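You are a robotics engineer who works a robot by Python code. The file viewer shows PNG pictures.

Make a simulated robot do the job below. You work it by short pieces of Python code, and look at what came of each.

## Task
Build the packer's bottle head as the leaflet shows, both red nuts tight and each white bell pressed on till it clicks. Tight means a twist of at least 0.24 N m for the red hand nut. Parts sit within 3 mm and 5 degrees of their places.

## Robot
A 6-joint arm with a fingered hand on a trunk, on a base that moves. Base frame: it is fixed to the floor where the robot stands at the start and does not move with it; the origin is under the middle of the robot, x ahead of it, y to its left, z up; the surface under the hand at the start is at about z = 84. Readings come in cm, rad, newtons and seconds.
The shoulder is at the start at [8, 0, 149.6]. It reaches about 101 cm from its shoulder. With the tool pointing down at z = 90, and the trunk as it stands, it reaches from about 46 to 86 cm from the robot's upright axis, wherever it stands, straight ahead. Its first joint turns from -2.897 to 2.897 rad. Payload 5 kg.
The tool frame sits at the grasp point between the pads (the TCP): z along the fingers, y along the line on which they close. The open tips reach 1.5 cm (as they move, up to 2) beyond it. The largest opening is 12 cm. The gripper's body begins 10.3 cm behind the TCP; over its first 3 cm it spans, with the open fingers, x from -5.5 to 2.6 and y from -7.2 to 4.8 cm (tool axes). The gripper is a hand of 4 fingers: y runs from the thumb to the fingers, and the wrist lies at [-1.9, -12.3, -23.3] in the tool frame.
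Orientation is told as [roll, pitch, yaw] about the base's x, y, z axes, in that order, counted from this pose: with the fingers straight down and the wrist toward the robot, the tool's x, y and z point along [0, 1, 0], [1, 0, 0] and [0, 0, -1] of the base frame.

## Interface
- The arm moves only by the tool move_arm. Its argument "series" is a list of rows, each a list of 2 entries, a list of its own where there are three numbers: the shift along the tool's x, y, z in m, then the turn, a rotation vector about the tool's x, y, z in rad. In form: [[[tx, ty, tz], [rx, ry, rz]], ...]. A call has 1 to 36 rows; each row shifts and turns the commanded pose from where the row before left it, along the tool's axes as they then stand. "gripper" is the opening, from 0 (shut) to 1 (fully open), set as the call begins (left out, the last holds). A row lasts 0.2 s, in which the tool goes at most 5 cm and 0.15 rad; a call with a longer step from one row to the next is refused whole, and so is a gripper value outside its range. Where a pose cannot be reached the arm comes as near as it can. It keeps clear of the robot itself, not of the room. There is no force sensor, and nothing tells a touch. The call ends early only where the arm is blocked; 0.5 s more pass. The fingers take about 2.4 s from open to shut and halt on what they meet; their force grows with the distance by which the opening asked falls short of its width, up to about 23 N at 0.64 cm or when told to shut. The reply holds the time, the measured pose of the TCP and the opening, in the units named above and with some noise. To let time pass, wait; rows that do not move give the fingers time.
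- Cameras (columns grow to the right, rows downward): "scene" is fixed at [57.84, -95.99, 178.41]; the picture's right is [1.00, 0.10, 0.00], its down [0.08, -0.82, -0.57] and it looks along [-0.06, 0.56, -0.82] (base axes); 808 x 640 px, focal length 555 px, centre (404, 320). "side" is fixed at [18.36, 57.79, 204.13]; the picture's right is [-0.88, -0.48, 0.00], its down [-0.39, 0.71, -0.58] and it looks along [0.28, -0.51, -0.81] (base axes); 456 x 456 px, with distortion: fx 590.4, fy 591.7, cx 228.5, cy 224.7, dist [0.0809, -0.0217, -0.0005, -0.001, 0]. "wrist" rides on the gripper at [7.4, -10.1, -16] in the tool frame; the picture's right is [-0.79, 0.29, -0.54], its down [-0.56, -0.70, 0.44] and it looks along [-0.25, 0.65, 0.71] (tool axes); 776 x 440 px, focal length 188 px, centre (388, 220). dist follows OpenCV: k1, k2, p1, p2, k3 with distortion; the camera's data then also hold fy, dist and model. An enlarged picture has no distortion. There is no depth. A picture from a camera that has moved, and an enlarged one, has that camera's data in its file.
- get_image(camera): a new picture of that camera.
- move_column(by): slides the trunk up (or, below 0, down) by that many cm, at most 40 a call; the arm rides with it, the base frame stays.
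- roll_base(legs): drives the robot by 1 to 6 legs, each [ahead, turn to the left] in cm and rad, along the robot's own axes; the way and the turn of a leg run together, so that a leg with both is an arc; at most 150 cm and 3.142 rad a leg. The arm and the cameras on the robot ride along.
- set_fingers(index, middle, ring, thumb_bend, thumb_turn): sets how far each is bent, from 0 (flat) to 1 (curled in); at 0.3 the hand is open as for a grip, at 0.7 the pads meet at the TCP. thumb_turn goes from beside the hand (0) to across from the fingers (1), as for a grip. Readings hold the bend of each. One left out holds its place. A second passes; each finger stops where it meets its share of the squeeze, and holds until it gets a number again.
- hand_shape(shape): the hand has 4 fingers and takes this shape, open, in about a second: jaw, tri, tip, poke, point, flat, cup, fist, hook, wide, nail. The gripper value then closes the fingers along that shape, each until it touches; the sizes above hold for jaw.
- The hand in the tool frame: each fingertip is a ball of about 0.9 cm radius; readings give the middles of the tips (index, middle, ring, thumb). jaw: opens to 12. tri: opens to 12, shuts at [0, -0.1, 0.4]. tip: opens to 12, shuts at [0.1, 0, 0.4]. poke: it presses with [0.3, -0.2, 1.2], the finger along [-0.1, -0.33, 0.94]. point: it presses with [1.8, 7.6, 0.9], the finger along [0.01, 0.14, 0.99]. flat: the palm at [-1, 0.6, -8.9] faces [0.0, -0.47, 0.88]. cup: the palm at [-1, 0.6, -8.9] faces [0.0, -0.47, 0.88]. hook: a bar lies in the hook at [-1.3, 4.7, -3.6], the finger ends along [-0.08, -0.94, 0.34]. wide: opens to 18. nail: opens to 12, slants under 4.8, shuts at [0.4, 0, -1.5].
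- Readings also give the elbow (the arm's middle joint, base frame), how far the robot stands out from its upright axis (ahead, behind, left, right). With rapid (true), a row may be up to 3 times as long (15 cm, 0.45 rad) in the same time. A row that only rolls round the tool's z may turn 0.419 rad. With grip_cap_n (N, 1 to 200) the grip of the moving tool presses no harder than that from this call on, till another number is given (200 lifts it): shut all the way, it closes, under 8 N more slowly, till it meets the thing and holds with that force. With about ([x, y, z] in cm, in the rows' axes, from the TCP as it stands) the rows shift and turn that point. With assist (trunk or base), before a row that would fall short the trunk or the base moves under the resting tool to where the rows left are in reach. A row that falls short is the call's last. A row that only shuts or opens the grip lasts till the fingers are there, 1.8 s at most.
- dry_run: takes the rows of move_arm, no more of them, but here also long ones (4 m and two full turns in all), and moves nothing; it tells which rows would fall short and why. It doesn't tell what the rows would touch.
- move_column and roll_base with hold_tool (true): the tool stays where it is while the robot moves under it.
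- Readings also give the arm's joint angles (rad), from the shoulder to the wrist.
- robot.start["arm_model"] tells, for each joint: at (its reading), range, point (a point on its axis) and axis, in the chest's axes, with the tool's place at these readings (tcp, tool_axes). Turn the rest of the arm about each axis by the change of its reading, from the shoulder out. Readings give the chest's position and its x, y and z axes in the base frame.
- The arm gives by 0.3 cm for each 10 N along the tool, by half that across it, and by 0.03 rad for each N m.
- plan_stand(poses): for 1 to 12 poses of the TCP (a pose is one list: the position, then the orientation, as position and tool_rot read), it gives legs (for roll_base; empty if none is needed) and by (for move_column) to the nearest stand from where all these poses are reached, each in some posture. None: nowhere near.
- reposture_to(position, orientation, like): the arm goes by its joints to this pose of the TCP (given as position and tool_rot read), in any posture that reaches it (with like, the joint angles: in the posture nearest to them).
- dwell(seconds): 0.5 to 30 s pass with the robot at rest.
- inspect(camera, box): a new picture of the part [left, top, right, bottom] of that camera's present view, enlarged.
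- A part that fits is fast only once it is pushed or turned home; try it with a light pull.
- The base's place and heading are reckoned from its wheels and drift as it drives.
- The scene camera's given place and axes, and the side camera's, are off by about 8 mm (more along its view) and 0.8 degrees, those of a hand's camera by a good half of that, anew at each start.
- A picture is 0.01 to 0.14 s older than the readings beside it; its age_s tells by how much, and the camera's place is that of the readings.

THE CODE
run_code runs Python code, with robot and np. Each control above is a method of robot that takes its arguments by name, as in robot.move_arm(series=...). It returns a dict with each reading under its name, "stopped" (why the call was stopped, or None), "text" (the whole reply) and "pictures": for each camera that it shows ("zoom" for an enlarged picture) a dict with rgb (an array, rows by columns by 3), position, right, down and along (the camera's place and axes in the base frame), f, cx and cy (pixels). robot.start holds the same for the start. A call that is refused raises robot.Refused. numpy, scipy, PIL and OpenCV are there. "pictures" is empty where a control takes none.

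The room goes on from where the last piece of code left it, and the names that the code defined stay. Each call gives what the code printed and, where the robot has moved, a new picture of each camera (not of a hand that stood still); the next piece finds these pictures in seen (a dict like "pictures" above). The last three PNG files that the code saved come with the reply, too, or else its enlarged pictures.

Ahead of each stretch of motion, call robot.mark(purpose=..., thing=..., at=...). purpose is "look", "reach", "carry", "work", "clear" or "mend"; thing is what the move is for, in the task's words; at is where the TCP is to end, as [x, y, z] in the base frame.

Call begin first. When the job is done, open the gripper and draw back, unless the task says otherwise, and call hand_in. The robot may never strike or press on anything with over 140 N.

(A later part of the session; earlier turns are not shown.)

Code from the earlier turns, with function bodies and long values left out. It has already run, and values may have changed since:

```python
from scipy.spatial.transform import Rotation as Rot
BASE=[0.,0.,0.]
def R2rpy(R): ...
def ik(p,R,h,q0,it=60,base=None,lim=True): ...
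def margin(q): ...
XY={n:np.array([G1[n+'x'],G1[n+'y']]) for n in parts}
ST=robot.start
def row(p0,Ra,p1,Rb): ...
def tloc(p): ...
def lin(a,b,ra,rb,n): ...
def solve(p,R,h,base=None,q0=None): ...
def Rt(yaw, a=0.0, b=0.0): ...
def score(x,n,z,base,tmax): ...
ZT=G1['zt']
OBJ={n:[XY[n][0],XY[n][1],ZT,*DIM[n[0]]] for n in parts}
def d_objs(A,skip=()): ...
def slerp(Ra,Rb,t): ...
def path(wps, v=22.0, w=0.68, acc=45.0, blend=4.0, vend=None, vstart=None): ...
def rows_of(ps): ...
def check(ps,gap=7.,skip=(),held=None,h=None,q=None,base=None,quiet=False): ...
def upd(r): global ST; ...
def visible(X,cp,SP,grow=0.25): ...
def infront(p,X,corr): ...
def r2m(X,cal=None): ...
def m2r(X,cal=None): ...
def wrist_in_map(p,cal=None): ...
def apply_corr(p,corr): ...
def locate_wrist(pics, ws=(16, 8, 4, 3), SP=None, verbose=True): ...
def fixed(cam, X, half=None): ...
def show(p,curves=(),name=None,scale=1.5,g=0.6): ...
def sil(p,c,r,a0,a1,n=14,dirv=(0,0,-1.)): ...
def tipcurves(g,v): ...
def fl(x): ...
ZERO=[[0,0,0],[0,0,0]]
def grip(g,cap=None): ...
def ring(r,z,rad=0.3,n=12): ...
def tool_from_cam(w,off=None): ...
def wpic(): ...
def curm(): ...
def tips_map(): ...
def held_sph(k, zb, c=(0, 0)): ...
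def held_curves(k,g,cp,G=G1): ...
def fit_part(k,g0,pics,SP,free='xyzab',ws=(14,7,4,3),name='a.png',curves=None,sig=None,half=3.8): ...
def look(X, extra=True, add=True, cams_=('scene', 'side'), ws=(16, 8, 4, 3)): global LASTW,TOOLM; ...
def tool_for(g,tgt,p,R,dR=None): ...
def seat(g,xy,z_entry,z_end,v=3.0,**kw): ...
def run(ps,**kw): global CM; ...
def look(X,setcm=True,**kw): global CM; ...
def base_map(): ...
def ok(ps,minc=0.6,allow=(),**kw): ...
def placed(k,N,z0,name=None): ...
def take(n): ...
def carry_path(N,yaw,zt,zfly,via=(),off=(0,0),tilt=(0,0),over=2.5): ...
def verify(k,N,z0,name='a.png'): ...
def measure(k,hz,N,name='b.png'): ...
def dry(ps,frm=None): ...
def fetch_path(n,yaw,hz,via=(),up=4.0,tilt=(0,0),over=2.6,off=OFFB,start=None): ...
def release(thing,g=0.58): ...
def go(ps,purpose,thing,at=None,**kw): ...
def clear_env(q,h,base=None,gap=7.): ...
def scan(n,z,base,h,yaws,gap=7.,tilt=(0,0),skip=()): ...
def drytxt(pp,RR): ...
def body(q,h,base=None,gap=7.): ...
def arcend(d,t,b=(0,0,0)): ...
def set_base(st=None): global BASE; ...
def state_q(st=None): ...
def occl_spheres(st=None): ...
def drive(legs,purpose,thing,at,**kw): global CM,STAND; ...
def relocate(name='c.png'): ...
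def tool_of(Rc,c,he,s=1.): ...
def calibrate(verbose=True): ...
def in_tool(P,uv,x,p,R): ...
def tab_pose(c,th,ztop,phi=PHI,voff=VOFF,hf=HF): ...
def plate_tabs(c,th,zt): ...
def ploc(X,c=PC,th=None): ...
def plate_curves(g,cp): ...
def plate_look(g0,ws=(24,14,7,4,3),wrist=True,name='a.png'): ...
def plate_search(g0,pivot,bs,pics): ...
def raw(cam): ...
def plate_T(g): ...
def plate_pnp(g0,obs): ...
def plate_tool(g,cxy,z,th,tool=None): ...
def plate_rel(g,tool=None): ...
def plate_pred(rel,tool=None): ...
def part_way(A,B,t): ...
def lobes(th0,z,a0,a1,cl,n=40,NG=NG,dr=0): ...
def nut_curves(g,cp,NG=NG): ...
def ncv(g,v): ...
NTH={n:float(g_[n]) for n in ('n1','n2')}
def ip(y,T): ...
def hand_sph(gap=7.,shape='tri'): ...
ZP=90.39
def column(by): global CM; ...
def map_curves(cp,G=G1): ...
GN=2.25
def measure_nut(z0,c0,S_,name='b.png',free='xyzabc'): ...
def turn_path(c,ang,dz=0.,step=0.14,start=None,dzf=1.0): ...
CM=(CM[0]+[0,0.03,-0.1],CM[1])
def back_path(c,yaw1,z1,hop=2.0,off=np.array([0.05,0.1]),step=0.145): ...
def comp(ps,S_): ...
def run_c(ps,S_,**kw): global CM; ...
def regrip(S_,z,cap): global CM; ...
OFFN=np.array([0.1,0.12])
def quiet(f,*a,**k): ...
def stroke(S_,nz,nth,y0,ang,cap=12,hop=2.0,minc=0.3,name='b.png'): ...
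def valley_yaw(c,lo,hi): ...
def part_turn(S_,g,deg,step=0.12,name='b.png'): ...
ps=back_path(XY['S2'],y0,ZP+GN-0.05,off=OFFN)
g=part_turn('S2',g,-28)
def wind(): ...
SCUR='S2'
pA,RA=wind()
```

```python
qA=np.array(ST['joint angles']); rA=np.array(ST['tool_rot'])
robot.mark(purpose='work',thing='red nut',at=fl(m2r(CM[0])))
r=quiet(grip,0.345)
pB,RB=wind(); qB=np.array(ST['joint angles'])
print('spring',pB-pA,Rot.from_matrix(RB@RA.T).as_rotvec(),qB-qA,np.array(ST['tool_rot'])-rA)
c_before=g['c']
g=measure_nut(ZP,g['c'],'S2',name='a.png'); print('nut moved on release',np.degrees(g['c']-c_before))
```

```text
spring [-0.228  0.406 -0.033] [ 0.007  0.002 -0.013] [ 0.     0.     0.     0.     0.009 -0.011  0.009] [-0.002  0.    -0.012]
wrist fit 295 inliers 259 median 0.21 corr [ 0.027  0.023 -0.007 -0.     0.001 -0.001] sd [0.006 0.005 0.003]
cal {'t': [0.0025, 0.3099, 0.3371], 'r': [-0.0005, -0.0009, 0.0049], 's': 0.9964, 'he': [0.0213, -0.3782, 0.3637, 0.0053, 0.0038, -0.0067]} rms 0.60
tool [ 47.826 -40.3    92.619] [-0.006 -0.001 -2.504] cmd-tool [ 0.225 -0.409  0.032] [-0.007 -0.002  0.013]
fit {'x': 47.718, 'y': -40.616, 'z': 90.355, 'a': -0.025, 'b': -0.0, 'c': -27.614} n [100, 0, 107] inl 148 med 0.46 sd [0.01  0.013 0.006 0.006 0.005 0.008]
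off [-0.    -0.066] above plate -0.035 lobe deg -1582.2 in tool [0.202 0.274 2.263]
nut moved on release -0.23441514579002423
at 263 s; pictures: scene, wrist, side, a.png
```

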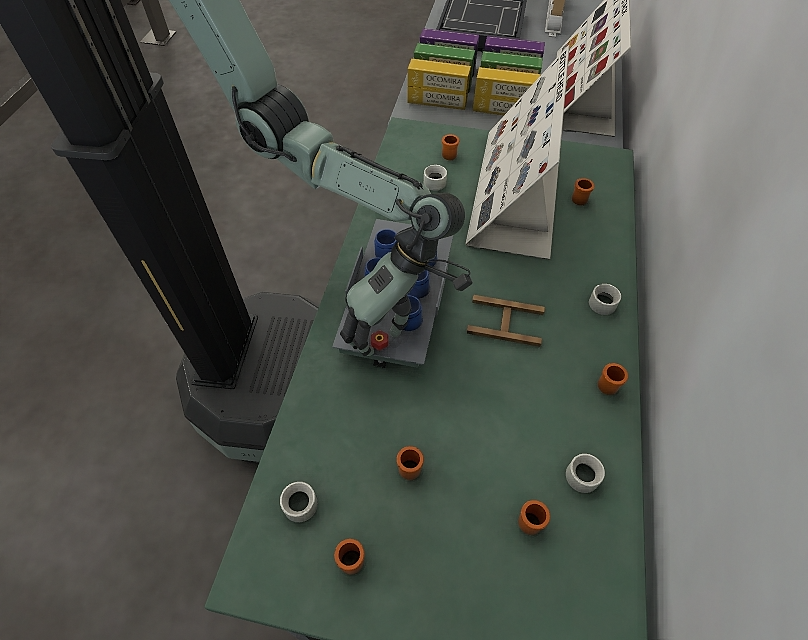

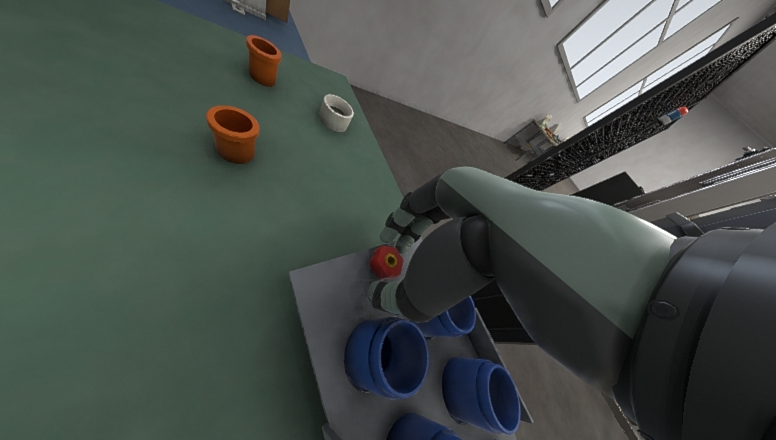

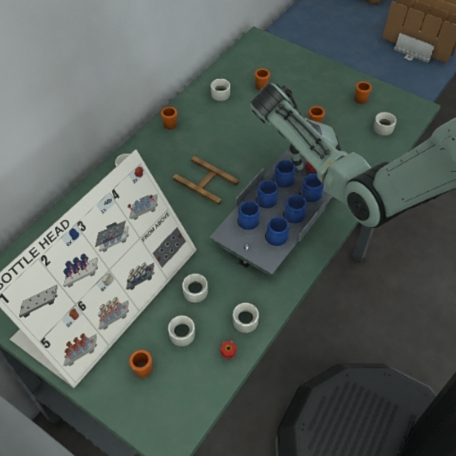

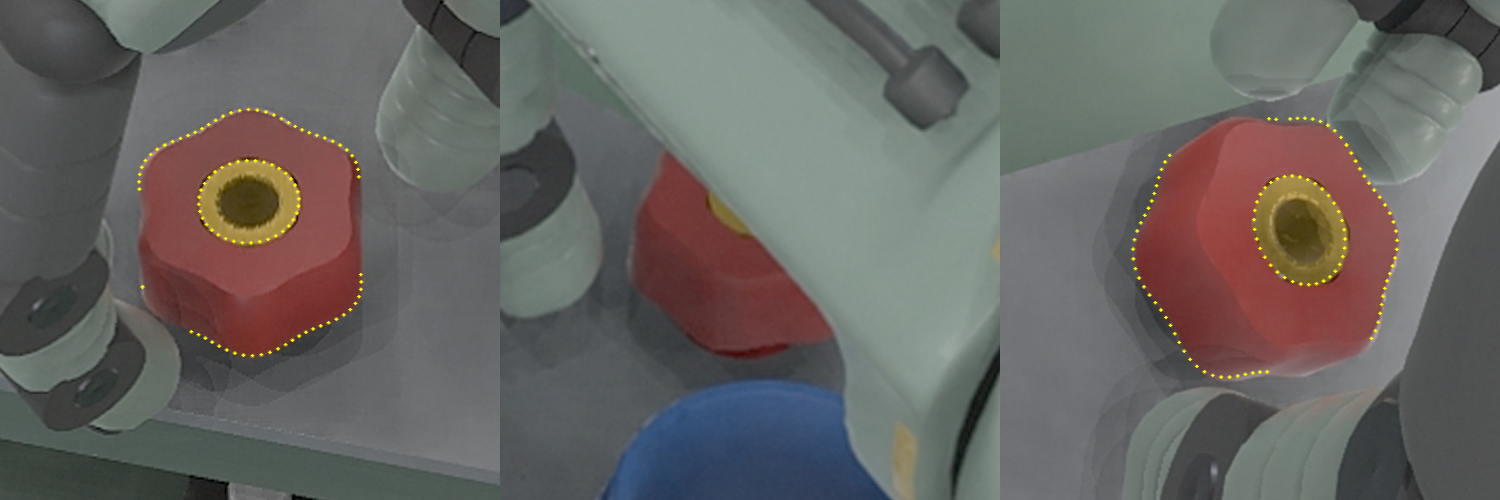

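```python
y0=valley_yaw(g['c'],-100,-40); print(np.degrees(y0))
robot.mark(purpose='work',thing='red nut',at=fl(m2r(CM[0])))
ps=back_path(XY['S2'],y0,ZP+GN-0.05,off=OFFN); ok(ps,gap=4.1,skip=('S2',),minc=0.3); quiet(run_c,ps,'S2'); r=quiet(regrip,'S2',ZP+GN-0.05,200)
print(r['finger_gap'],r['fingertips'])
g=part_turn('S2',g,-30)
```

```text
-52.18342512577938
rows 14 ik err 0.00 margin 0.15 dq 0.20 q [ 0.72 -0.03  1.72 -0.12 -1.05  0.2 ] [('bN6', (0.2, 0)), ('neckN6', (0.2, 0)), ('bN5', (0.3, 14)), ('neckN5', (0.3, 14)), ('plate', (0.8, 14))]
Traceback (most recent call last):
  File "code81", line 3, in <module>
    ps=back_path(XY['S2'],y0,ZP+GN-0.05,off=OFFN); ok(ps,gap=4.1,skip=('S2',),minc=0.3); quiet(run_c,ps,'S2'); r=quiet(regrip,'S2',ZP+GN-0.05,200)
                                                   ~~^^^^^^^^^^^^^^^^^^^^^^^^^^^^^^^^^^
  File "code23", line 21, in ok
    assert ee<0.05 and mm>0.06 and not bad,(ee,mm,bad)
           ^^^^^^^^^^^^^^^^^^^^^^^^^^^^^^^
AssertionError: (np.float64(0.00016658168846850373), np.float64(0.14984350280759595), {'bN6': (0.2, 0), 'neckN6': (0.2, 0)})
at 263 s; pictures: none, as the robot has not moved
```

```python
y0=y0-np.radians(30); print(np.degrees(y0))
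ps=back_path(XY['S2'],y0,ZP+GN-0.05,off=OFFN,hop=1.0); ok(ps,gap=4.1,skip=('S2',),minc=0.15); quiet(run_c,ps,'S2'); r=quiet(regrip,'S2',ZP+GN-0.05,200)
print(r['finger_gap'],r['fingertips'])
g=part_turn('S2',g,-30)
```

```text
-82.18342512577937
rows 11 ik err 0.00 margin 0.16 dq 0.14 q [ 0.56  0.02  1.66 -0.5  -1.27  0.91] [('neckN6', (0.1, 3)), ('bN6', (0.2, 0)), ('bN5', (0.2, 11)), ('neckN5', (0.3, 11)), ('plate', (0.8, 11))]
Traceback (most recent call last):
  File "code82", line 2, in <module>
    ps=back_path(XY['S2'],y0,ZP+GN-0.05,off=OFFN,hop=1.0); ok(ps,gap=4.1,skip=('S2',),minc=0.15); quiet(run_c,ps,'S2'); r=quiet(regrip,'S2',ZP+GN-0.05,200)
                                                           ~~^^^^^^^^^^^^^^^^^^^^^^^^^^^^^^^^^^^
  File "code23", line 21, in ok
    assert ee<0.05 and mm>0.06 and not bad,(ee,mm,bad)
           ^^^^^^^^^^^^^^^^^^^^^^^^^^^^^^^
AssertionError: (np.float64(4.716383108107739e-05), np.float64(0.15827177846224982), {'neckN6': (0.1, 3)})
at 263 s; pictures: none, as the robot has not moved
```

```python
for yy in (-82,-88,-94):
    ps=back_path(XY['S2'],np.radians(yy),ZP+GN-0.05,off=OFFN,hop=2.0)
    try: ok(ps,gap=4.1,skip=('S2',),minc=0.15)
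    except AssertionError as e: print('no')
```

```text
rows 11 ik err 0.00 margin 0.15 dq 0.13 q [ 0.56  0.02  1.66 -0.5  -1.27  0.91] [('bN6', (0.2, 0)), ('neckN6', (0.2, 0)), ('bN5', (0.2, 11)), ('neckN5', (0.2, 11)), ('plate', (0.8, 11))]
rows 10 ik err 0.00 margin 0.15 dq 0.13 q [ 0.54  0.04  1.64 -0.54 -1.33  1.03] [('bN6', (0.2, 0)), ('neckN6', (0.2, 0)), ('bN5', (0.5, 10)), ('neckN5', (0.5, 10)), ('plate', (0.8, 10))]
rows 9 ik err 0.00 margin 0.15 dq 0.13 q [ 0.52  0.07  1.61 -0.58 -1.39  1.14] [('bN6', (0.2, 0)), ('neckN6', (0.2, 0)), ('bN5', (0.8, 9)), ('plate', (0.8, 9)), ('neckN5', (0.9, 9))]
at 263 s; pictures: none, as the robot has not moved
```

```python
ps=back_path(XY['S2'],np.radians(-88),ZP+GN-0.05,off=OFFN,hop=2.0); quiet(run_c,ps,'S2'); r=quiet(regrip,'S2',ZP+GN-0.05,200)
print(r['finger_gap'],r['fingertips'])
g=part_turn('S2',g,-28)
```

```text
2.64 [[1.09, 2.24, 0.44], [-1.1, 2.16, 0.46], [-3.38, -0.79, -6.99], [-0.02, -2.2, 0.36]]
hand turned -27.6 (cmd -28.0) nut turned -2.1 (mod 60) above -0.062 yaw err [ 0.007  0.003 -0.007] gap 2.35 [[1.14, 1.95, 0.34], [-1.07, 2.05, 0.39], [-3.31, -0.5, -7.81], [-0.77, -2.09, 0.24]] yaw -115.6
at 268 s; pictures: scene, wrist, side, b.png
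```

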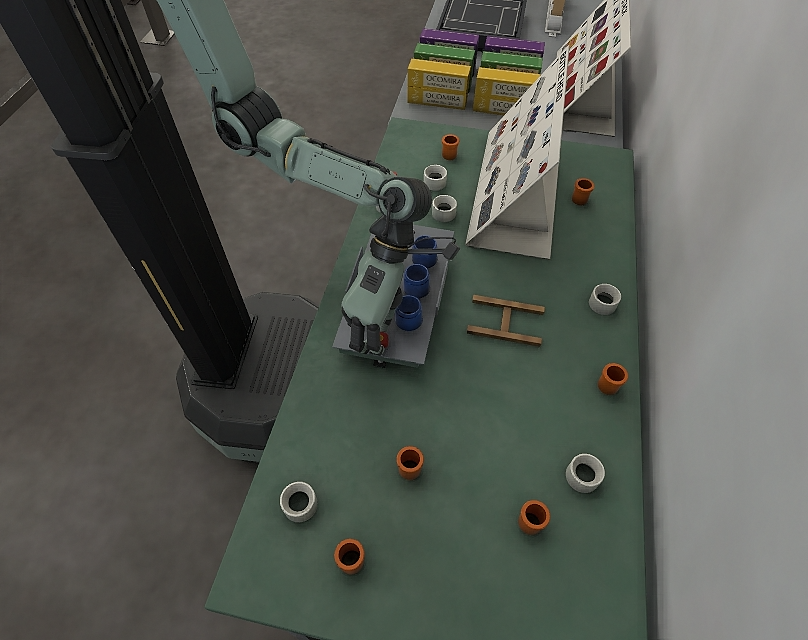

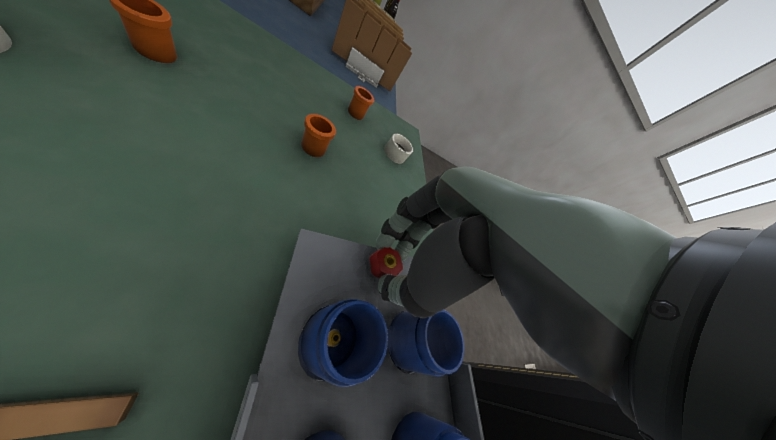

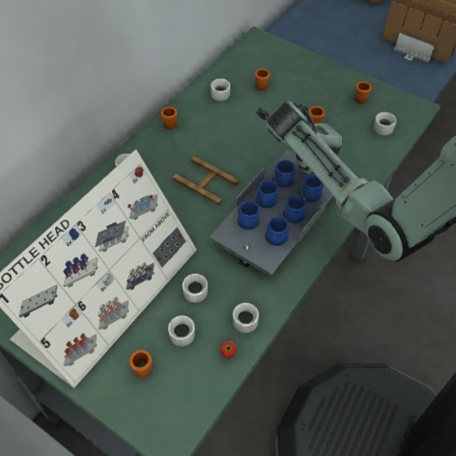

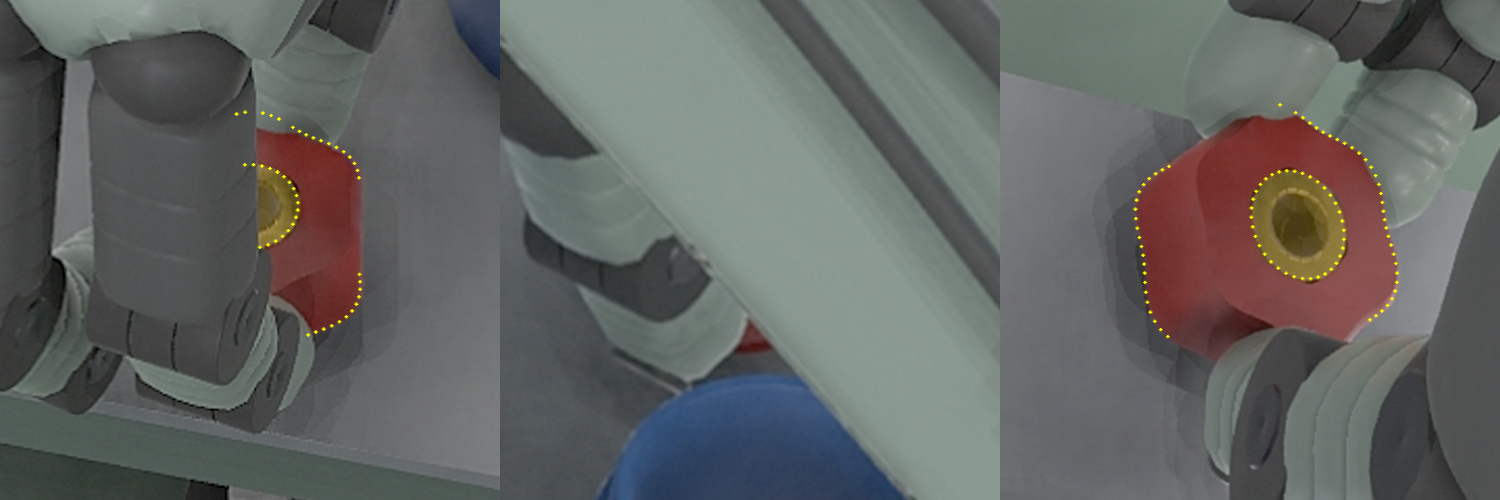

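```python
g=part_turn('S2',g,-30)
```

```text
hand turned -29.4 (cmd -30.0) nut turned -15.8 (mod 60) above -0.044 yaw err [-0.004 -0.002 -0.011] gap 2.26 [[1.14, 1.95, 0.34], [-1.07, 2.05, 0.39], [-3.31, -0.5, -7.81], [-1.02, -2.02, 0.15]] yaw -145.0
at 270 s; pictures: scene, wrist, side, b.png
```

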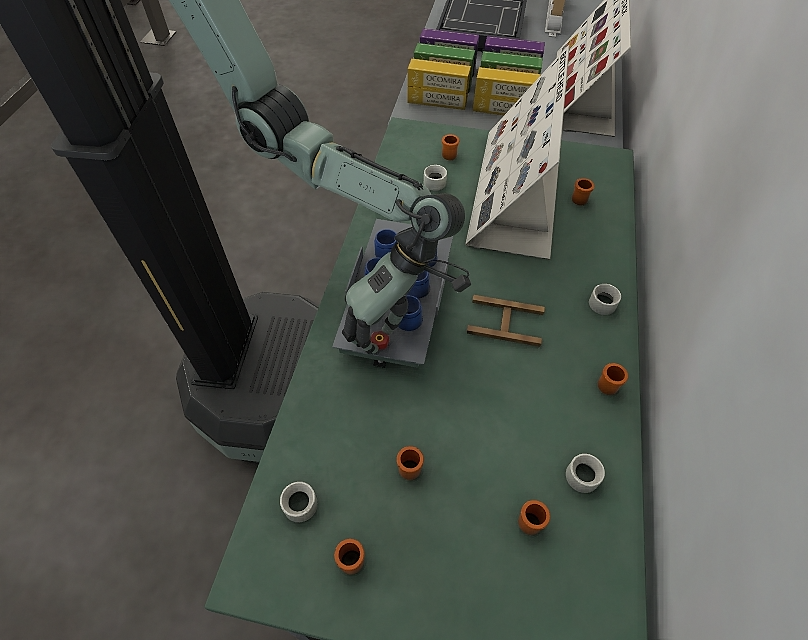

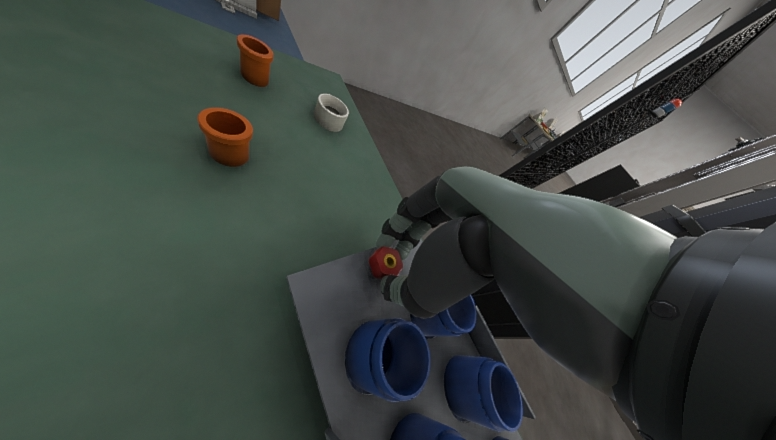

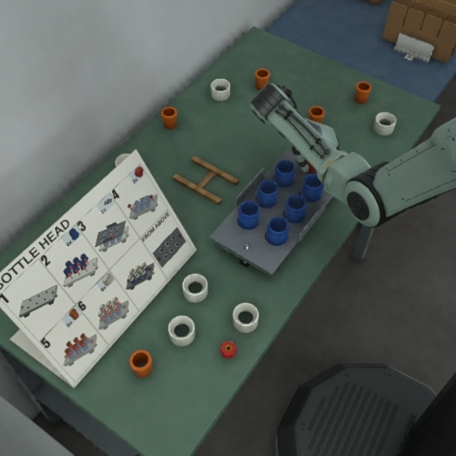

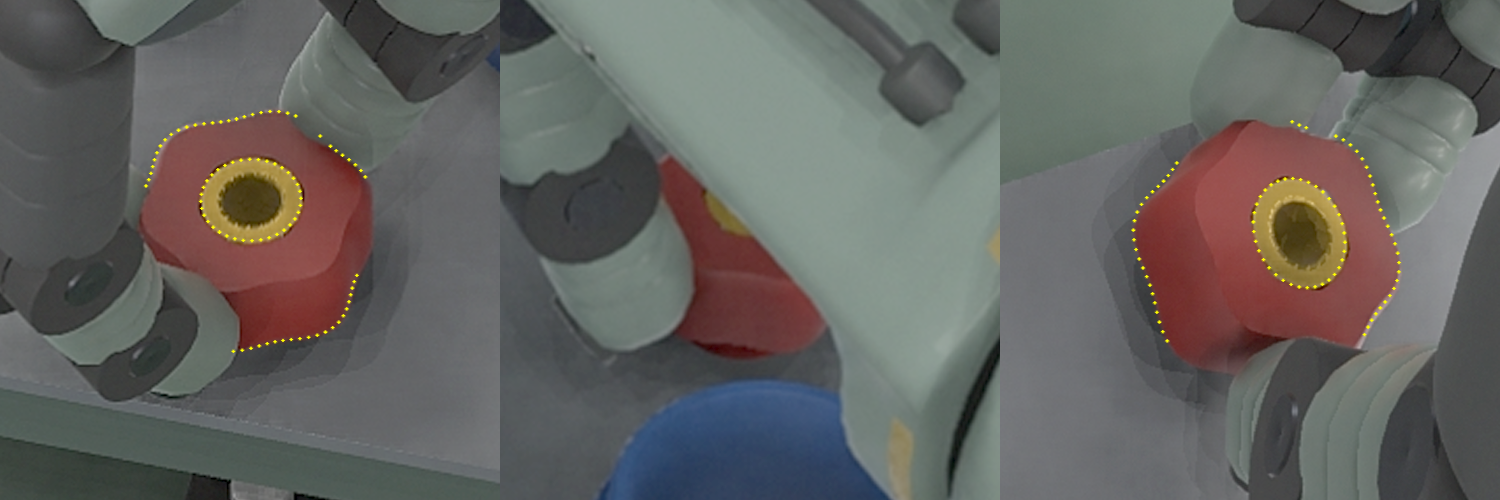

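```python
OBJ['nS2']=[*XY['S2'],ZP,1.76,2.43]
p,R=CM
p0=np.r_[XY['S2'],p[2]]-R@np.r_[OFFN,0]; print(p0-p)
yawn=NTH['n2']+np.radians(30)
Rn=Rt(yawn); tgt=np.r_[XY['n2'],ZT+GN]-Rn@np.r_[OFFN,0]
up=p+[0,0,6.5]+R@np.array([0,0.8,0])
wps=[(p,R),(up,R,2.0),(np.array([48,-27,101.]),Rt(-1.35),8),(np.array([47,-5,101.]),Rt(0.25),8),(np.r_[tgt[:2],ZT+9],Rn,3),(tgt,Rn)]
ps=path(wps,vend=(8,1.2))
ok(ps,gap=4.6,skip=('n2','S2','nS2'),minc=-0.3); dry(ps)
check(ps[2:],gap=4.7,skip=('n2','S2','nS2'))
# the coming carry to S1
for yy in (85,92):
    q,e=solve(np.r_[XY['S1'],ZP+GN+1.5],Rt(np.radians(yy)),156.2,BASE); print(yy,q,e)
```

```text
[ 0.098 -0.091 -0.001]
rows 32 ik err 0.00 margin 0.02 dq 0.13 q [-0.23 -0.2   1.71  0.55 -1.15 -1.06] [('bN6', (0.1, 0)), ('neckN6', (0.1, 0)), ('plate', (0.7, 0)), ('table', (0.8, 32)), ('w4', (0.9, 32))]
Traceback (most recent call last):
  File "code89", line 9, in <module>
    ok(ps,gap=4.6,skip=('n2','S2','nS2'),minc=-0.3); dry(ps)
    ~~^^^^^^^^^^^^^^^^^^^^^^^^^^^^^^^^^^^^^^^^^^^^^
  File "code23", line 21, in ok
    assert ee<0.05 and mm>0.06 and not bad,(ee,mm,bad)
           ^^^^^^^^^^^^^^^^^^^^^^^^^^^^^^^
AssertionError: (np.float64(0.0002956648771902115), np.float64(0.02255179361860926), {})
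at 270 s; pictures: none, as the robot has not moved
```

```python
def qs_of(ps,h=None,base=None,q=None):
    q0,h0=state_q(); q=q0 if q is None else q; out=[]
    for p_,R_ in ps:
        q,e=ik(p_,R_,h or h0,q,base=base); out.append(np.r_[q,margin(q),e])
    return np.array(out)
print(np.round(qs_of(ps),2))
up=p+[0,0,5.5]+R@np.array([0,0.8,0])
wps=[(p,R),(up,Rt(R2rpy(R)[2]+0.15),2.5),(np.array([49,-27,100.5]),Rt(-1.35),8),(np.array([50,-5,100.5]),Rt(0.3),8),(np.r_[tgt[:2],ZT+9],Rn,3),(tgt,Rn)]
ps=path(wps,vend=(8,1.2))
print(np.round(qs_of(ps),2))
check(ps,gap=4.6,skip=('n2','S2','nS2')); check(ps[3:],gap=4.7,skip=('n2',)); dry(ps)
```

```text
[[ 0.48  0.34  1.24 -0.6  -1.85  1.95  0.15  0.  ]
 [ 0.48  0.34  1.28 -0.6  -1.89  1.93  0.12  0.  ]
 [ 0.49  0.33  1.38 -0.63 -1.96  1.86  0.05  0.  ]
 [ 0.47  0.29  1.51 -0.66 -1.98  1.74  0.02  0.  ]
 [ 0.43  0.23  1.59 -0.67 -1.95  1.64  0.06  0.  ]
 [ 0.39  0.18  1.67 -0.68 -1.91  1.55  0.1   0.  ]
 [ 0.36  0.13  1.75 -0.68 -1.87  1.45  0.14  0.  ]
 [ 0.33  0.08  1.82 -0.67 -1.82  1.36  0.19  0.  ]
 [ 0.3   0.03  1.88 -0.66 -1.77  1.27  0.24  0.  ]
 [ 0.28 -0.01  1.94 -0.63 -1.72  1.18  0.29  0.  ]
 [ 0.25 -0.06  1.99 -0.61 -1.66  1.09  0.34  0.  ]
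 [ 0.23 -0.1   2.04 -0.57 -1.61  0.99  0.4   0.  ]
 [ 0.21 -0.14  2.08 -0.53 -1.56  0.9   0.45  0.  ]
 [ 0.19 -0.18  2.12 -0.49 -1.5   0.81  0.45  0.  ]
 [ 0.17 -0.22  2.15 -0.43 -1.45  0.71  0.41  0.  ]
 [ 0.16 -0.25  2.18 -0.38 -1.4   0.61  0.39  0.  ]
 [ 0.15 -0.28  2.2  -0.31 -1.35  0.5   0.37  0.  ]
 [ 0.14 -0.3   2.22 -0.24 -1.31  0.38  0.35  0.  ]
 [ 0.13 -0.32  2.23 -0.17 -1.29  0.26  0.34  0.  ]
 [ 0.13 -0.33  2.24 -0.09 -1.27  0.14  0.33  0.  ]
 [ 0.12 -0.34  2.24 -0.01 -1.26  0.01  0.32  0.  ]
 [ 0.11 -0.34  2.24  0.08 -1.26 -0.12  0.32  0.  ]
 [ 0.1  -0.33  2.23  0.15 -1.27 -0.24  0.33  0.  ]
 [ 0.08 -0.33  2.22  0.22 -1.28 -0.35  0.35  0.  ]
 [ 0.04 -0.32  2.19  0.28 -1.29 -0.46  0.38  0.  ]
 [ 0.   -0.31  2.15  0.33 -1.28 -0.55  0.41  0.  ]
 [-0.04 -0.3   2.11  0.38 -1.29 -0.65  0.46  0.  ]
 [-0.09 -0.28  2.06  0.43 -1.29 -0.74  0.5   0.  ]
 [-0.15 -0.26  2.01  0.47 -1.3  -0.83  0.56  0.  ]
 [-0.2  -0.23  1.95  0.5  -1.31 -0.91  0.62  0.  ]
 [-0.23 -0.21  1.83  0.53 -1.24 -1.    0.74  0.  ]
 [-0.23 -0.2   1.75  0.55 -1.18 -1.04  0.82  0.  ]
 [-0.23 -0.2   1.71  0.55 -1.15 -1.06  0.86  0.  ]]
[[ 0.48  0.34  1.24 -0.6  -1.85  1.95  0.15  0.  ]
 [ 0.48  0.32  1.3  -0.61 -1.87  1.9   0.14  0.  ]
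 [ 0.48  0.29  1.44 -0.64 -1.9   1.76  0.1   0.  ]
 [ 0.46  0.24  1.56 -0.66 -1.89  1.63  0.11  0.  ]
 [ 0.42  0.18  1.64 -0.67 -1.86  1.53  0.15  0.  ]
 [ 0.38  0.13  1.71 -0.67 -1.82  1.44  0.19  0.  ]
 [ 0.34  0.09  1.78 -0.66 -1.78  1.35  0.23  0.  ]
 [ 0.31  0.04  1.85 -0.65 -1.74  1.26  0.27  0.  ]
 [ 0.28 -0.    1.91 -0.63 -1.69  1.17  0.32  0.  ]
 [ 0.25 -0.04  1.96 -0.6  -1.64  1.08  0.37  0.  ]
 [ 0.22 -0.08  2.01 -0.57 -1.59  1.    0.42  0.  ]
 [ 0.2  -0.12  2.05 -0.53 -1.54  0.9   0.47  0.  ]
 [ 0.18 -0.16  2.08 -0.48 -1.49  0.81  0.49  0.  ]
 [ 0.17 -0.19  2.11 -0.43 -1.43  0.71  0.46  0.  ]
 [ 0.16 -0.22  2.13 -0.37 -1.39  0.6   0.43  0.  ]
 [ 0.15 -0.24  2.15 -0.31 -1.34  0.49  0.41  0.  ]
 [ 0.14 -0.26  2.17 -0.23 -1.31  0.37  0.4   0.  ]
 [ 0.14 -0.27  2.17 -0.16 -1.28  0.25  0.39  0.  ]
 [ 0.13 -0.27  2.18 -0.08 -1.27  0.12  0.39  0.  ]
 [ 0.13 -0.27  2.18  0.01 -1.26 -0.01  0.39  0.  ]
 [ 0.12 -0.27  2.17  0.09 -1.27 -0.13  0.39  0.  ]
 [ 0.11 -0.26  2.17  0.16 -1.28 -0.26  0.4   0.  ]
 [ 0.09 -0.25  2.15  0.23 -1.29 -0.37  0.42  0.  ]
 [ 0.06 -0.25  2.13  0.29 -1.3  -0.48  0.44  0.  ]
 [ 0.02 -0.25  2.1   0.35 -1.3  -0.58  0.46  0.  ]
 [-0.03 -0.26  2.07  0.39 -1.3  -0.67  0.49  0.  ]
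 [-0.08 -0.25  2.03  0.44 -1.3  -0.76  0.53  0.  ]
 [-0.14 -0.24  1.99  0.47 -1.31 -0.84  0.57  0.  ]
 [-0.2  -0.22  1.94  0.51 -1.31 -0.92  0.63  0.  ]
 [-0.23 -0.21  1.82  0.53 -1.24 -1.    0.74  0.  ]
 [-0.23 -0.2   1.75  0.55 -1.18 -1.04  0.82  0.  ]
 [-0.23 -0.2   1.71  0.55 -1.15 -1.06  0.86  0.  ]]
rows 31 ik err 0.00 margin 0.10 dq 0.14 q [-0.23 -0.2   1.71  0.55 -1.15 -1.06] [('bN6', (0.1, 0)), ('neckN6', (0.1, 0)), ('plate', (0.7, 0)), ('table', (0.8, 31)), ('w4', (0.9, 31))]
rows 28 ik err 0.00 margin 0.11 dq 0.13 q [-0.23 -0.2   1.71  0.55 -1.15 -1.06] [('table', (0.8, 28)), ('w4', (0.9, 28)), ('neckN6', (2.1, 1)), ('neckN5', (2.9, 3)), ('bN6', (3.0, 0))]
dry: every row is in reach
at 270 s; pictures: scene, wrist, side
```

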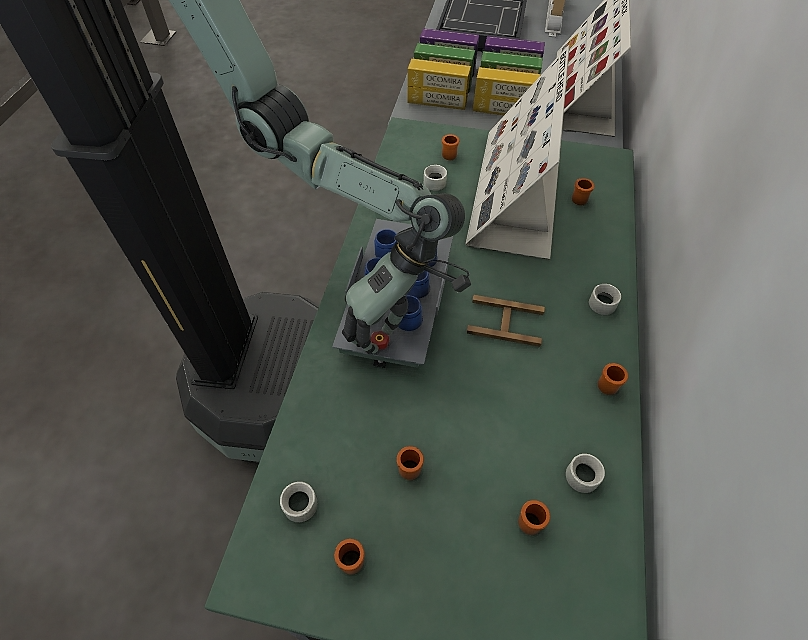

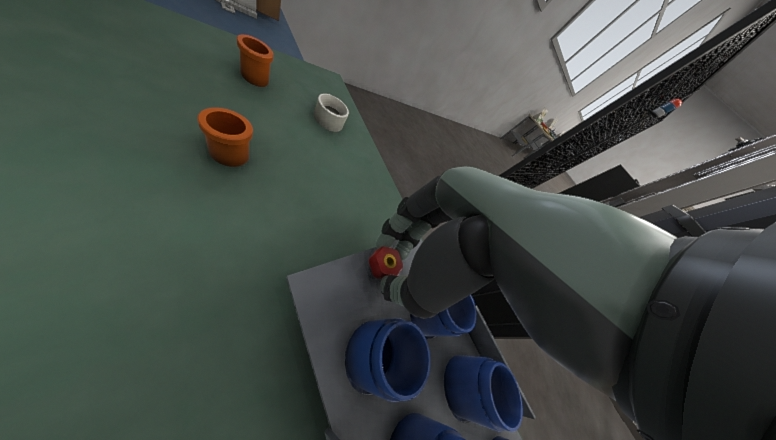

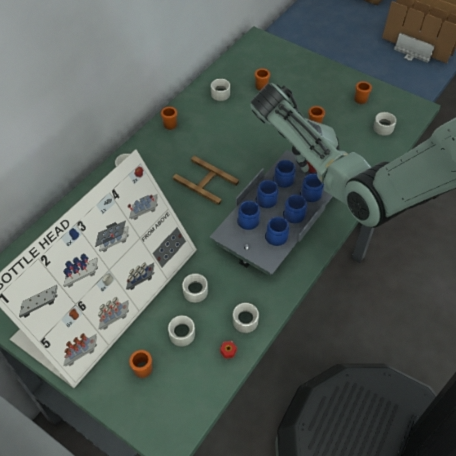

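```python
release('red nut',0.345)
g=measure_nut(ZP,g['c'],'S2',name=None); gS2=dict(g)
p,R=CM
up=p+[0,0,5.5]+R@np.array([0,0.6,0])
wps=[(p,R),(up,Rt(R2rpy(R)[2]+0.15),2.5),(np.array([50,-27,100.5]),Rt(-1.35),8),(np.array([52,-5,100.5]),Rt(0.3),8),(np.r_[tgt[:2],ZT+9],Rn,3),(tgt,Rn)]
ps=path(wps,vend=(8,1.2))
ok(ps,gap=4.4,skip=('n2','S2','nS2'),minc=-0.1); assert dry(ps)
r=go(ps,'reach','red nut',gripper=0.39)
pics,SP=look(np.r_[XY['n2'],ZT+1.5]); p,R=CM
print('nut in tool',R.T@(np.r_[XY['n2'],ZT]-p),r['fingertips'])
show(pics,'a.png') if False else None
```

```text
t 271.5 stopped None pos [47.85, -40.93, 92.21] rot [0.003, -0.003, -2.553] gap 4.24 h 156.15 tips [[1.03, 2.94, 0.52], [-1.11, 3.03, 0.39], [-3.31, -0.8, -6.58], [-0.04, -3.08, 0.31]]
wrist fit 302 inliers 262 median 0.22 corr [ 0.045  0.014  0.11   0.001 -0.001  0.002] sd [0.006 0.005 0.003]
cal {'t': [0.0004, 0.309, 0.3421], 'r': [-0.0004, -0.001, 0.005], 's': 0.9963, 'he': [0.0222, -0.3801, 0.3654, 0.0053, 0.0038, -0.0067]} rms 0.60
tool [ 47.766 -40.365  92.614] [-0.    -0.003 -2.551] cmd-tool [-0.105  0.057 -0.033] [-0.003  0.     0.021]
fit {'x': 47.699, 'y': -40.574, 'z': 90.34, 'a': -0.008, 'b': 0.006, 'c': -27.922} n [100, 0, 107] inl 157 med 0.46 sd [0.011 0.012 0.006 0.006 0.005 0.008]
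off [-0.019 -0.024] above plate -0.050 lobe deg -1599.8 in tool [0.137 0.166 2.274]
rows 31 ik err 0.00 margin 0.09 dq 0.14 q [-0.23 -0.2   1.71  0.55 -1.15 -1.06] [('bN6', (0.2, 0)), ('neckN6', (0.3, 0)), ('plate', (0.8, 0)), ('table', (0.8, 31)), ('w4', (1.0, 31))]
dry: every row is in reach
t 278.2 stopped None pos [43.94, 10.45, 86.26] rot [-0.004, -0.003, 1.146] gap 4.55 h 156.15 tips [[1.17, 3.15, 0.51], [-1.1, 3.16, 0.57], [-3.31, -0.8, -6.58], [-0.1, -3.39, 0.4]]
wrist fit 121 inliers 114 median 0.17 corr [ 0.093 -0.019  0.006  0.001 -0.    -0.002] sd [0.011 0.022 0.014]
cal {'t': [0.0137, 0.3098, 0.3442], 'r': [-0.0004, -0.0009, 0.0043], 's': 0.9963, 'he': [0.0286, -0.3747, 0.3662, 0.005, 0.0041, -0.0063]} rms 0.60
tool [43.908 10.514 86.765] [-0.006 -0.003  1.146] cmd-tool [-0.359  0.445 -0.088] [-0.     0.007  0.   ]
nut in tool [0.624 0.371 2.335] [[1.17, 3.15, 0.51], [-1.1, 3.16, 0.57], [-3.31, -0.8, -6.58], [-0.1, -3.39, 0.4]]
at 278 s; pictures: scene, wrist, side, 1064_zoom.png, 1065_zoom.png, 1066_zoom.png
```

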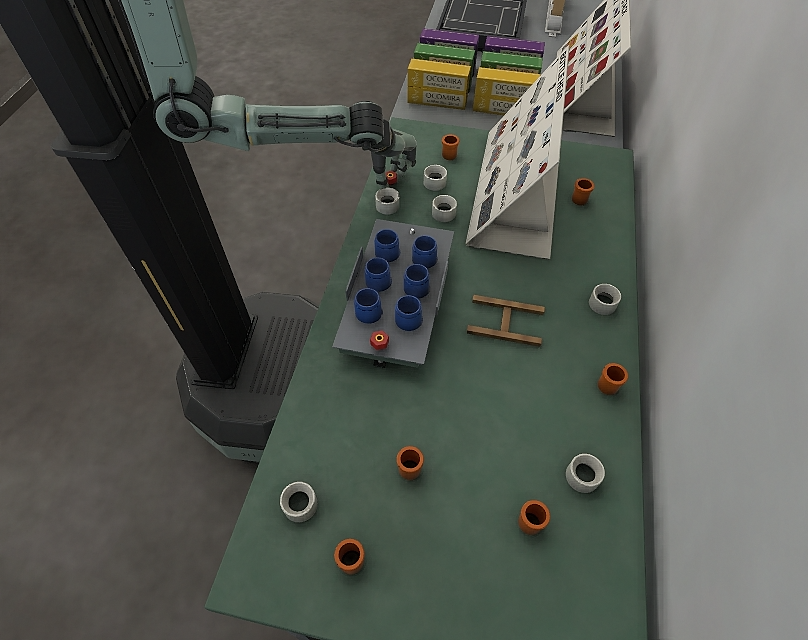

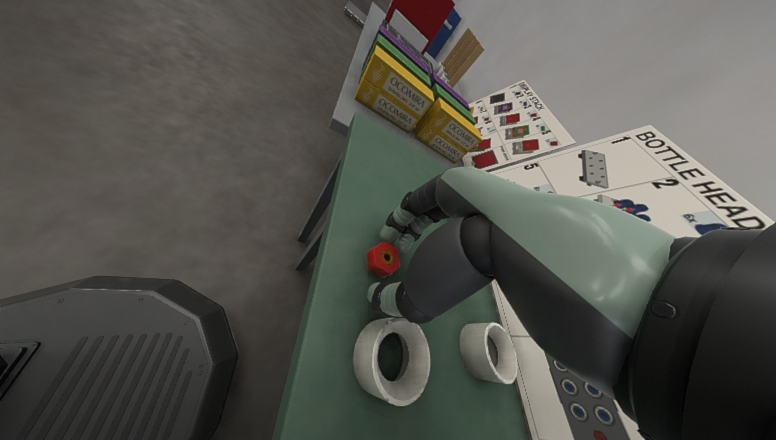

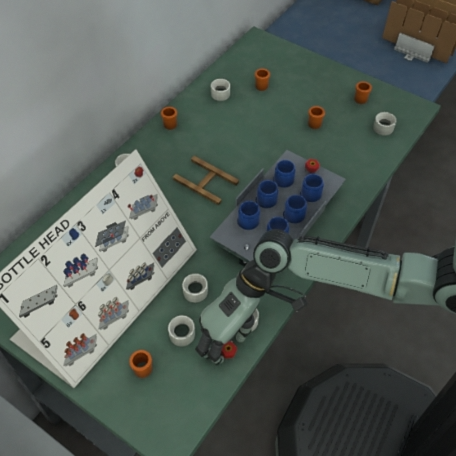

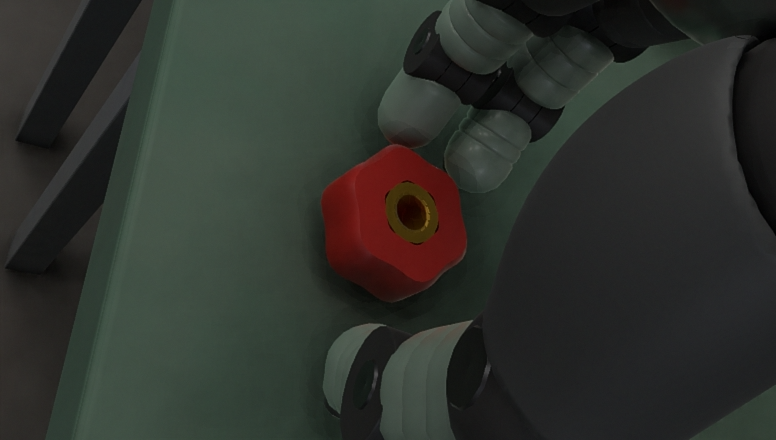

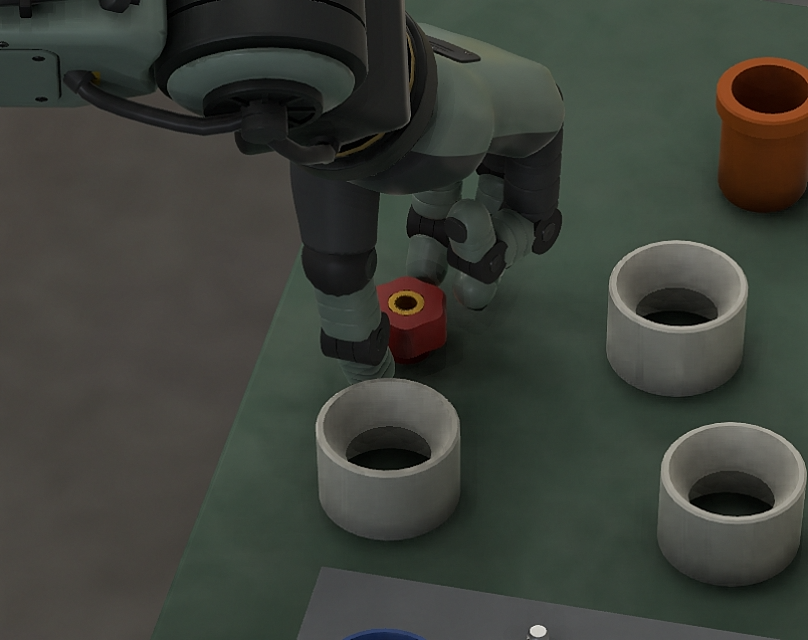

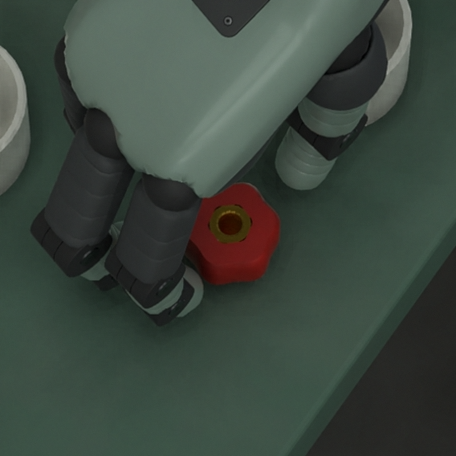

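```python
p,R=CM; R1=Rt(yawn); p1=np.r_[XY['n2'],ZT+GN]-R1@np.r_[OFFN,0]
r=upd(robot.move_arm(series=[row(p,R,p1,R1),ZERO],gripper=0.0,grip_cap_n=12)); CM=(p1,R1)
take('n2')
pics,SP=look(np.r_[XY['n2'],ZT+1.5]); p,R=CM
g=fit_part('n',dict(x=XY['n2'][0],y=XY['n2'][1],z=ZT,a=0,b=0,c=NTH['n2']),pics,SP,name='a.png',curves=nut_curves,half=3,free='xyzabc',ws=(10,6,4,3))
o=R.T@(np.array([g['x'],g['y'],g['z']])-p); print('in tool',o)
Y1=np.radians(90)
Rs=Rt(Y1); ts=np.r_[XY['S1'],91.4+0.5+o[2]]-Rs@np.r_[o[:2],0]
ps=path([(p,R),(np.r_[p[:2],94.5],R,4),(np.r_[ts[0]+0.4,ts[1]+5,96.0],Rs,3),(ts,Rs)],vend=(6,1.0))
ok(ps,gap=2.9,held=held_sph('n',o[2],o[:2]),skip=('S1',),minc=0.5); dry(ps)
```

```text
t 279.1 stopped None pos [43.58, 11.06, 86.19] rot [0.005, 0.003, 1.144] gap 2.77 h 156.15 tips [[1.16, 2.2, 0.52], [-1.12, 2.25, 0.45], [-3.31, -0.8, -6.58], [-0.03, -2.58, 0.46]]
wrist fit 111 inliers 105 median 0.11 corr [ 0.157  0.041 -0.061 -0.001  0.001 -0.002] sd [0.011 0.023 0.019]
cal {'t': [0.0223, 0.3018, 0.3571], 'r': [-0.0003, -0.0008, 0.0039], 's': 0.9958, 'he': [0.0309, -0.3683, 0.3631, 0.0047, 0.0043, -0.0061]} rms 0.60
tool [43.59  11.022 86.636] [ 0.002 -0.001  1.145] cmd-tool [-0.04  -0.063  0.041] [-0.002 -0.001  0.001]
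fit {'x': 43.542, 'y': 11.159, 'z': 84.438, 'a': -0.001, 'b': 0.002, 'c': 0.612} n [82, 66, 93] inl 214 med 0.28 sd [0.009 0.01  0.004 0.004 0.004 0.008]
in tool [0.096 0.103 2.198]
rows 10 ik err 0.00 margin 0.11 dq 0.17 q [ 0.36  0.16  1.53  0.63 -1.89 -1.8 ] [('table', (0.8, 0)), ('neckN2', (1.4, 10)), ('w4', (1.5, 0)), ('held-plate', (1.5, 10)), ('bN2', (1.6, 10))]
dry: every row is in reach
at 279 s; pictures: scene, wrist, side, a.png
```

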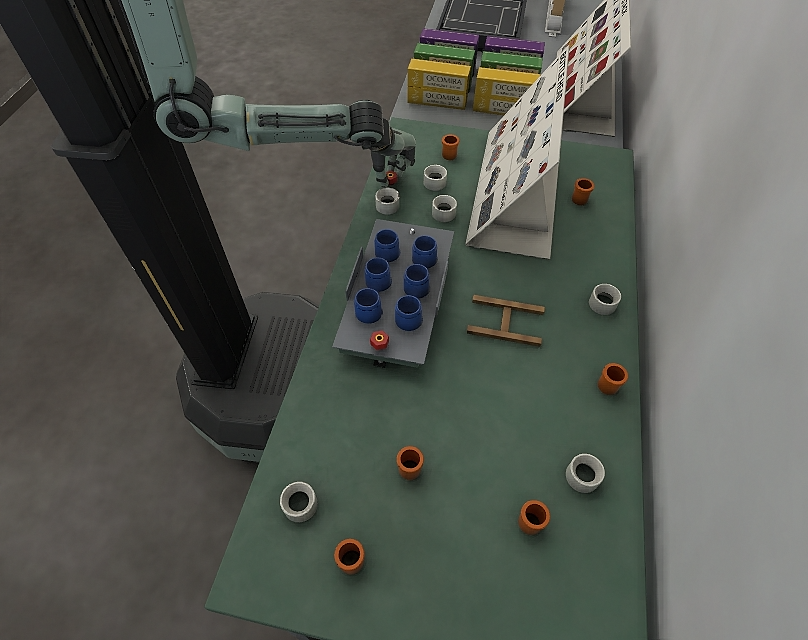

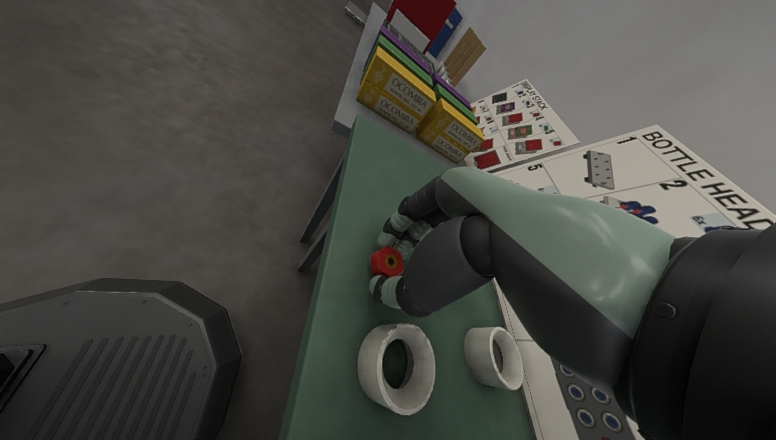

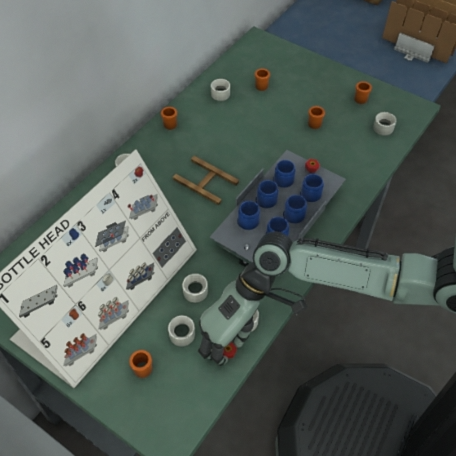

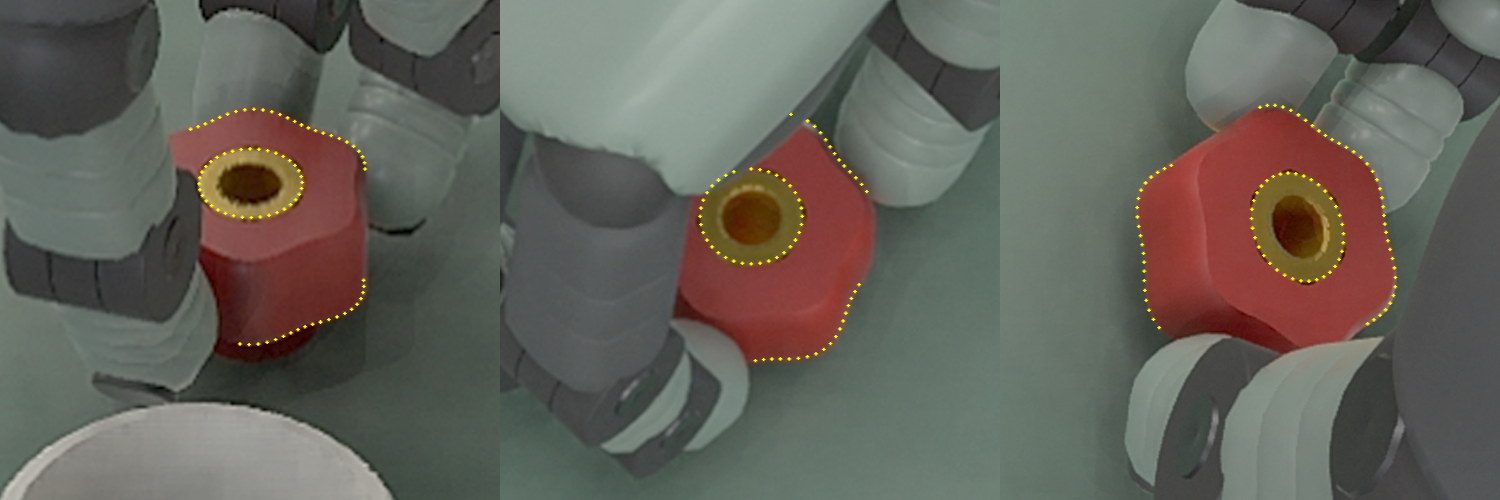

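```python
r=go(ps,'carry','red nut',at=np.r_[XY['S1'],ZP+GN])
g=measure_nut(91.9,g['c']+Y1-yawn,'S1')
```

```text
t 281.6 stopped None pos [50.95, -11.58, 93.75] rot [0.004, 0.004, 1.567] gap 2.5 h 156.1 tips [[1.19, 2.0, 0.51], [-1.27, 2.12, 0.54], [-3.27, -0.44, -7.82], [0.01, -2.39, 0.28]]
wrist fit 264 inliers 242 median 0.22 corr [-0.009  0.019 -0.146 -0.002 -0.    -0.   ] sd [0.008 0.007 0.004]
cal {'t': [0.0178, 0.2972, 0.364], 'r': [-0.0002, -0.0008, 0.004], 's': 0.9956, 'he': [0.0273, -0.3661, 0.3593, 0.0047, 0.0043, -0.0062]} rms 0.60
tool [ 50.97  -11.261  94.186] [0.    0.    1.566] cmd-tool [ 0.13  -0.12  -0.088] [ 0.    -0.     0.005]
fit {'x': 50.933, 'y': -11.172, 'z': 91.965, 'a': -0.012, 'b': 0.011, 'c': 1.068} n [20, 21, 90] inl 113 med 0.32 sd [0.01  0.016 0.012 0.006 0.005 0.01 ]
off [-0.072  0.106] above plate 1.575 lobe deg 61.2 in tool [0.038 0.089 2.221]
at 282 s; pictures: scene, wrist, side, b.png
```

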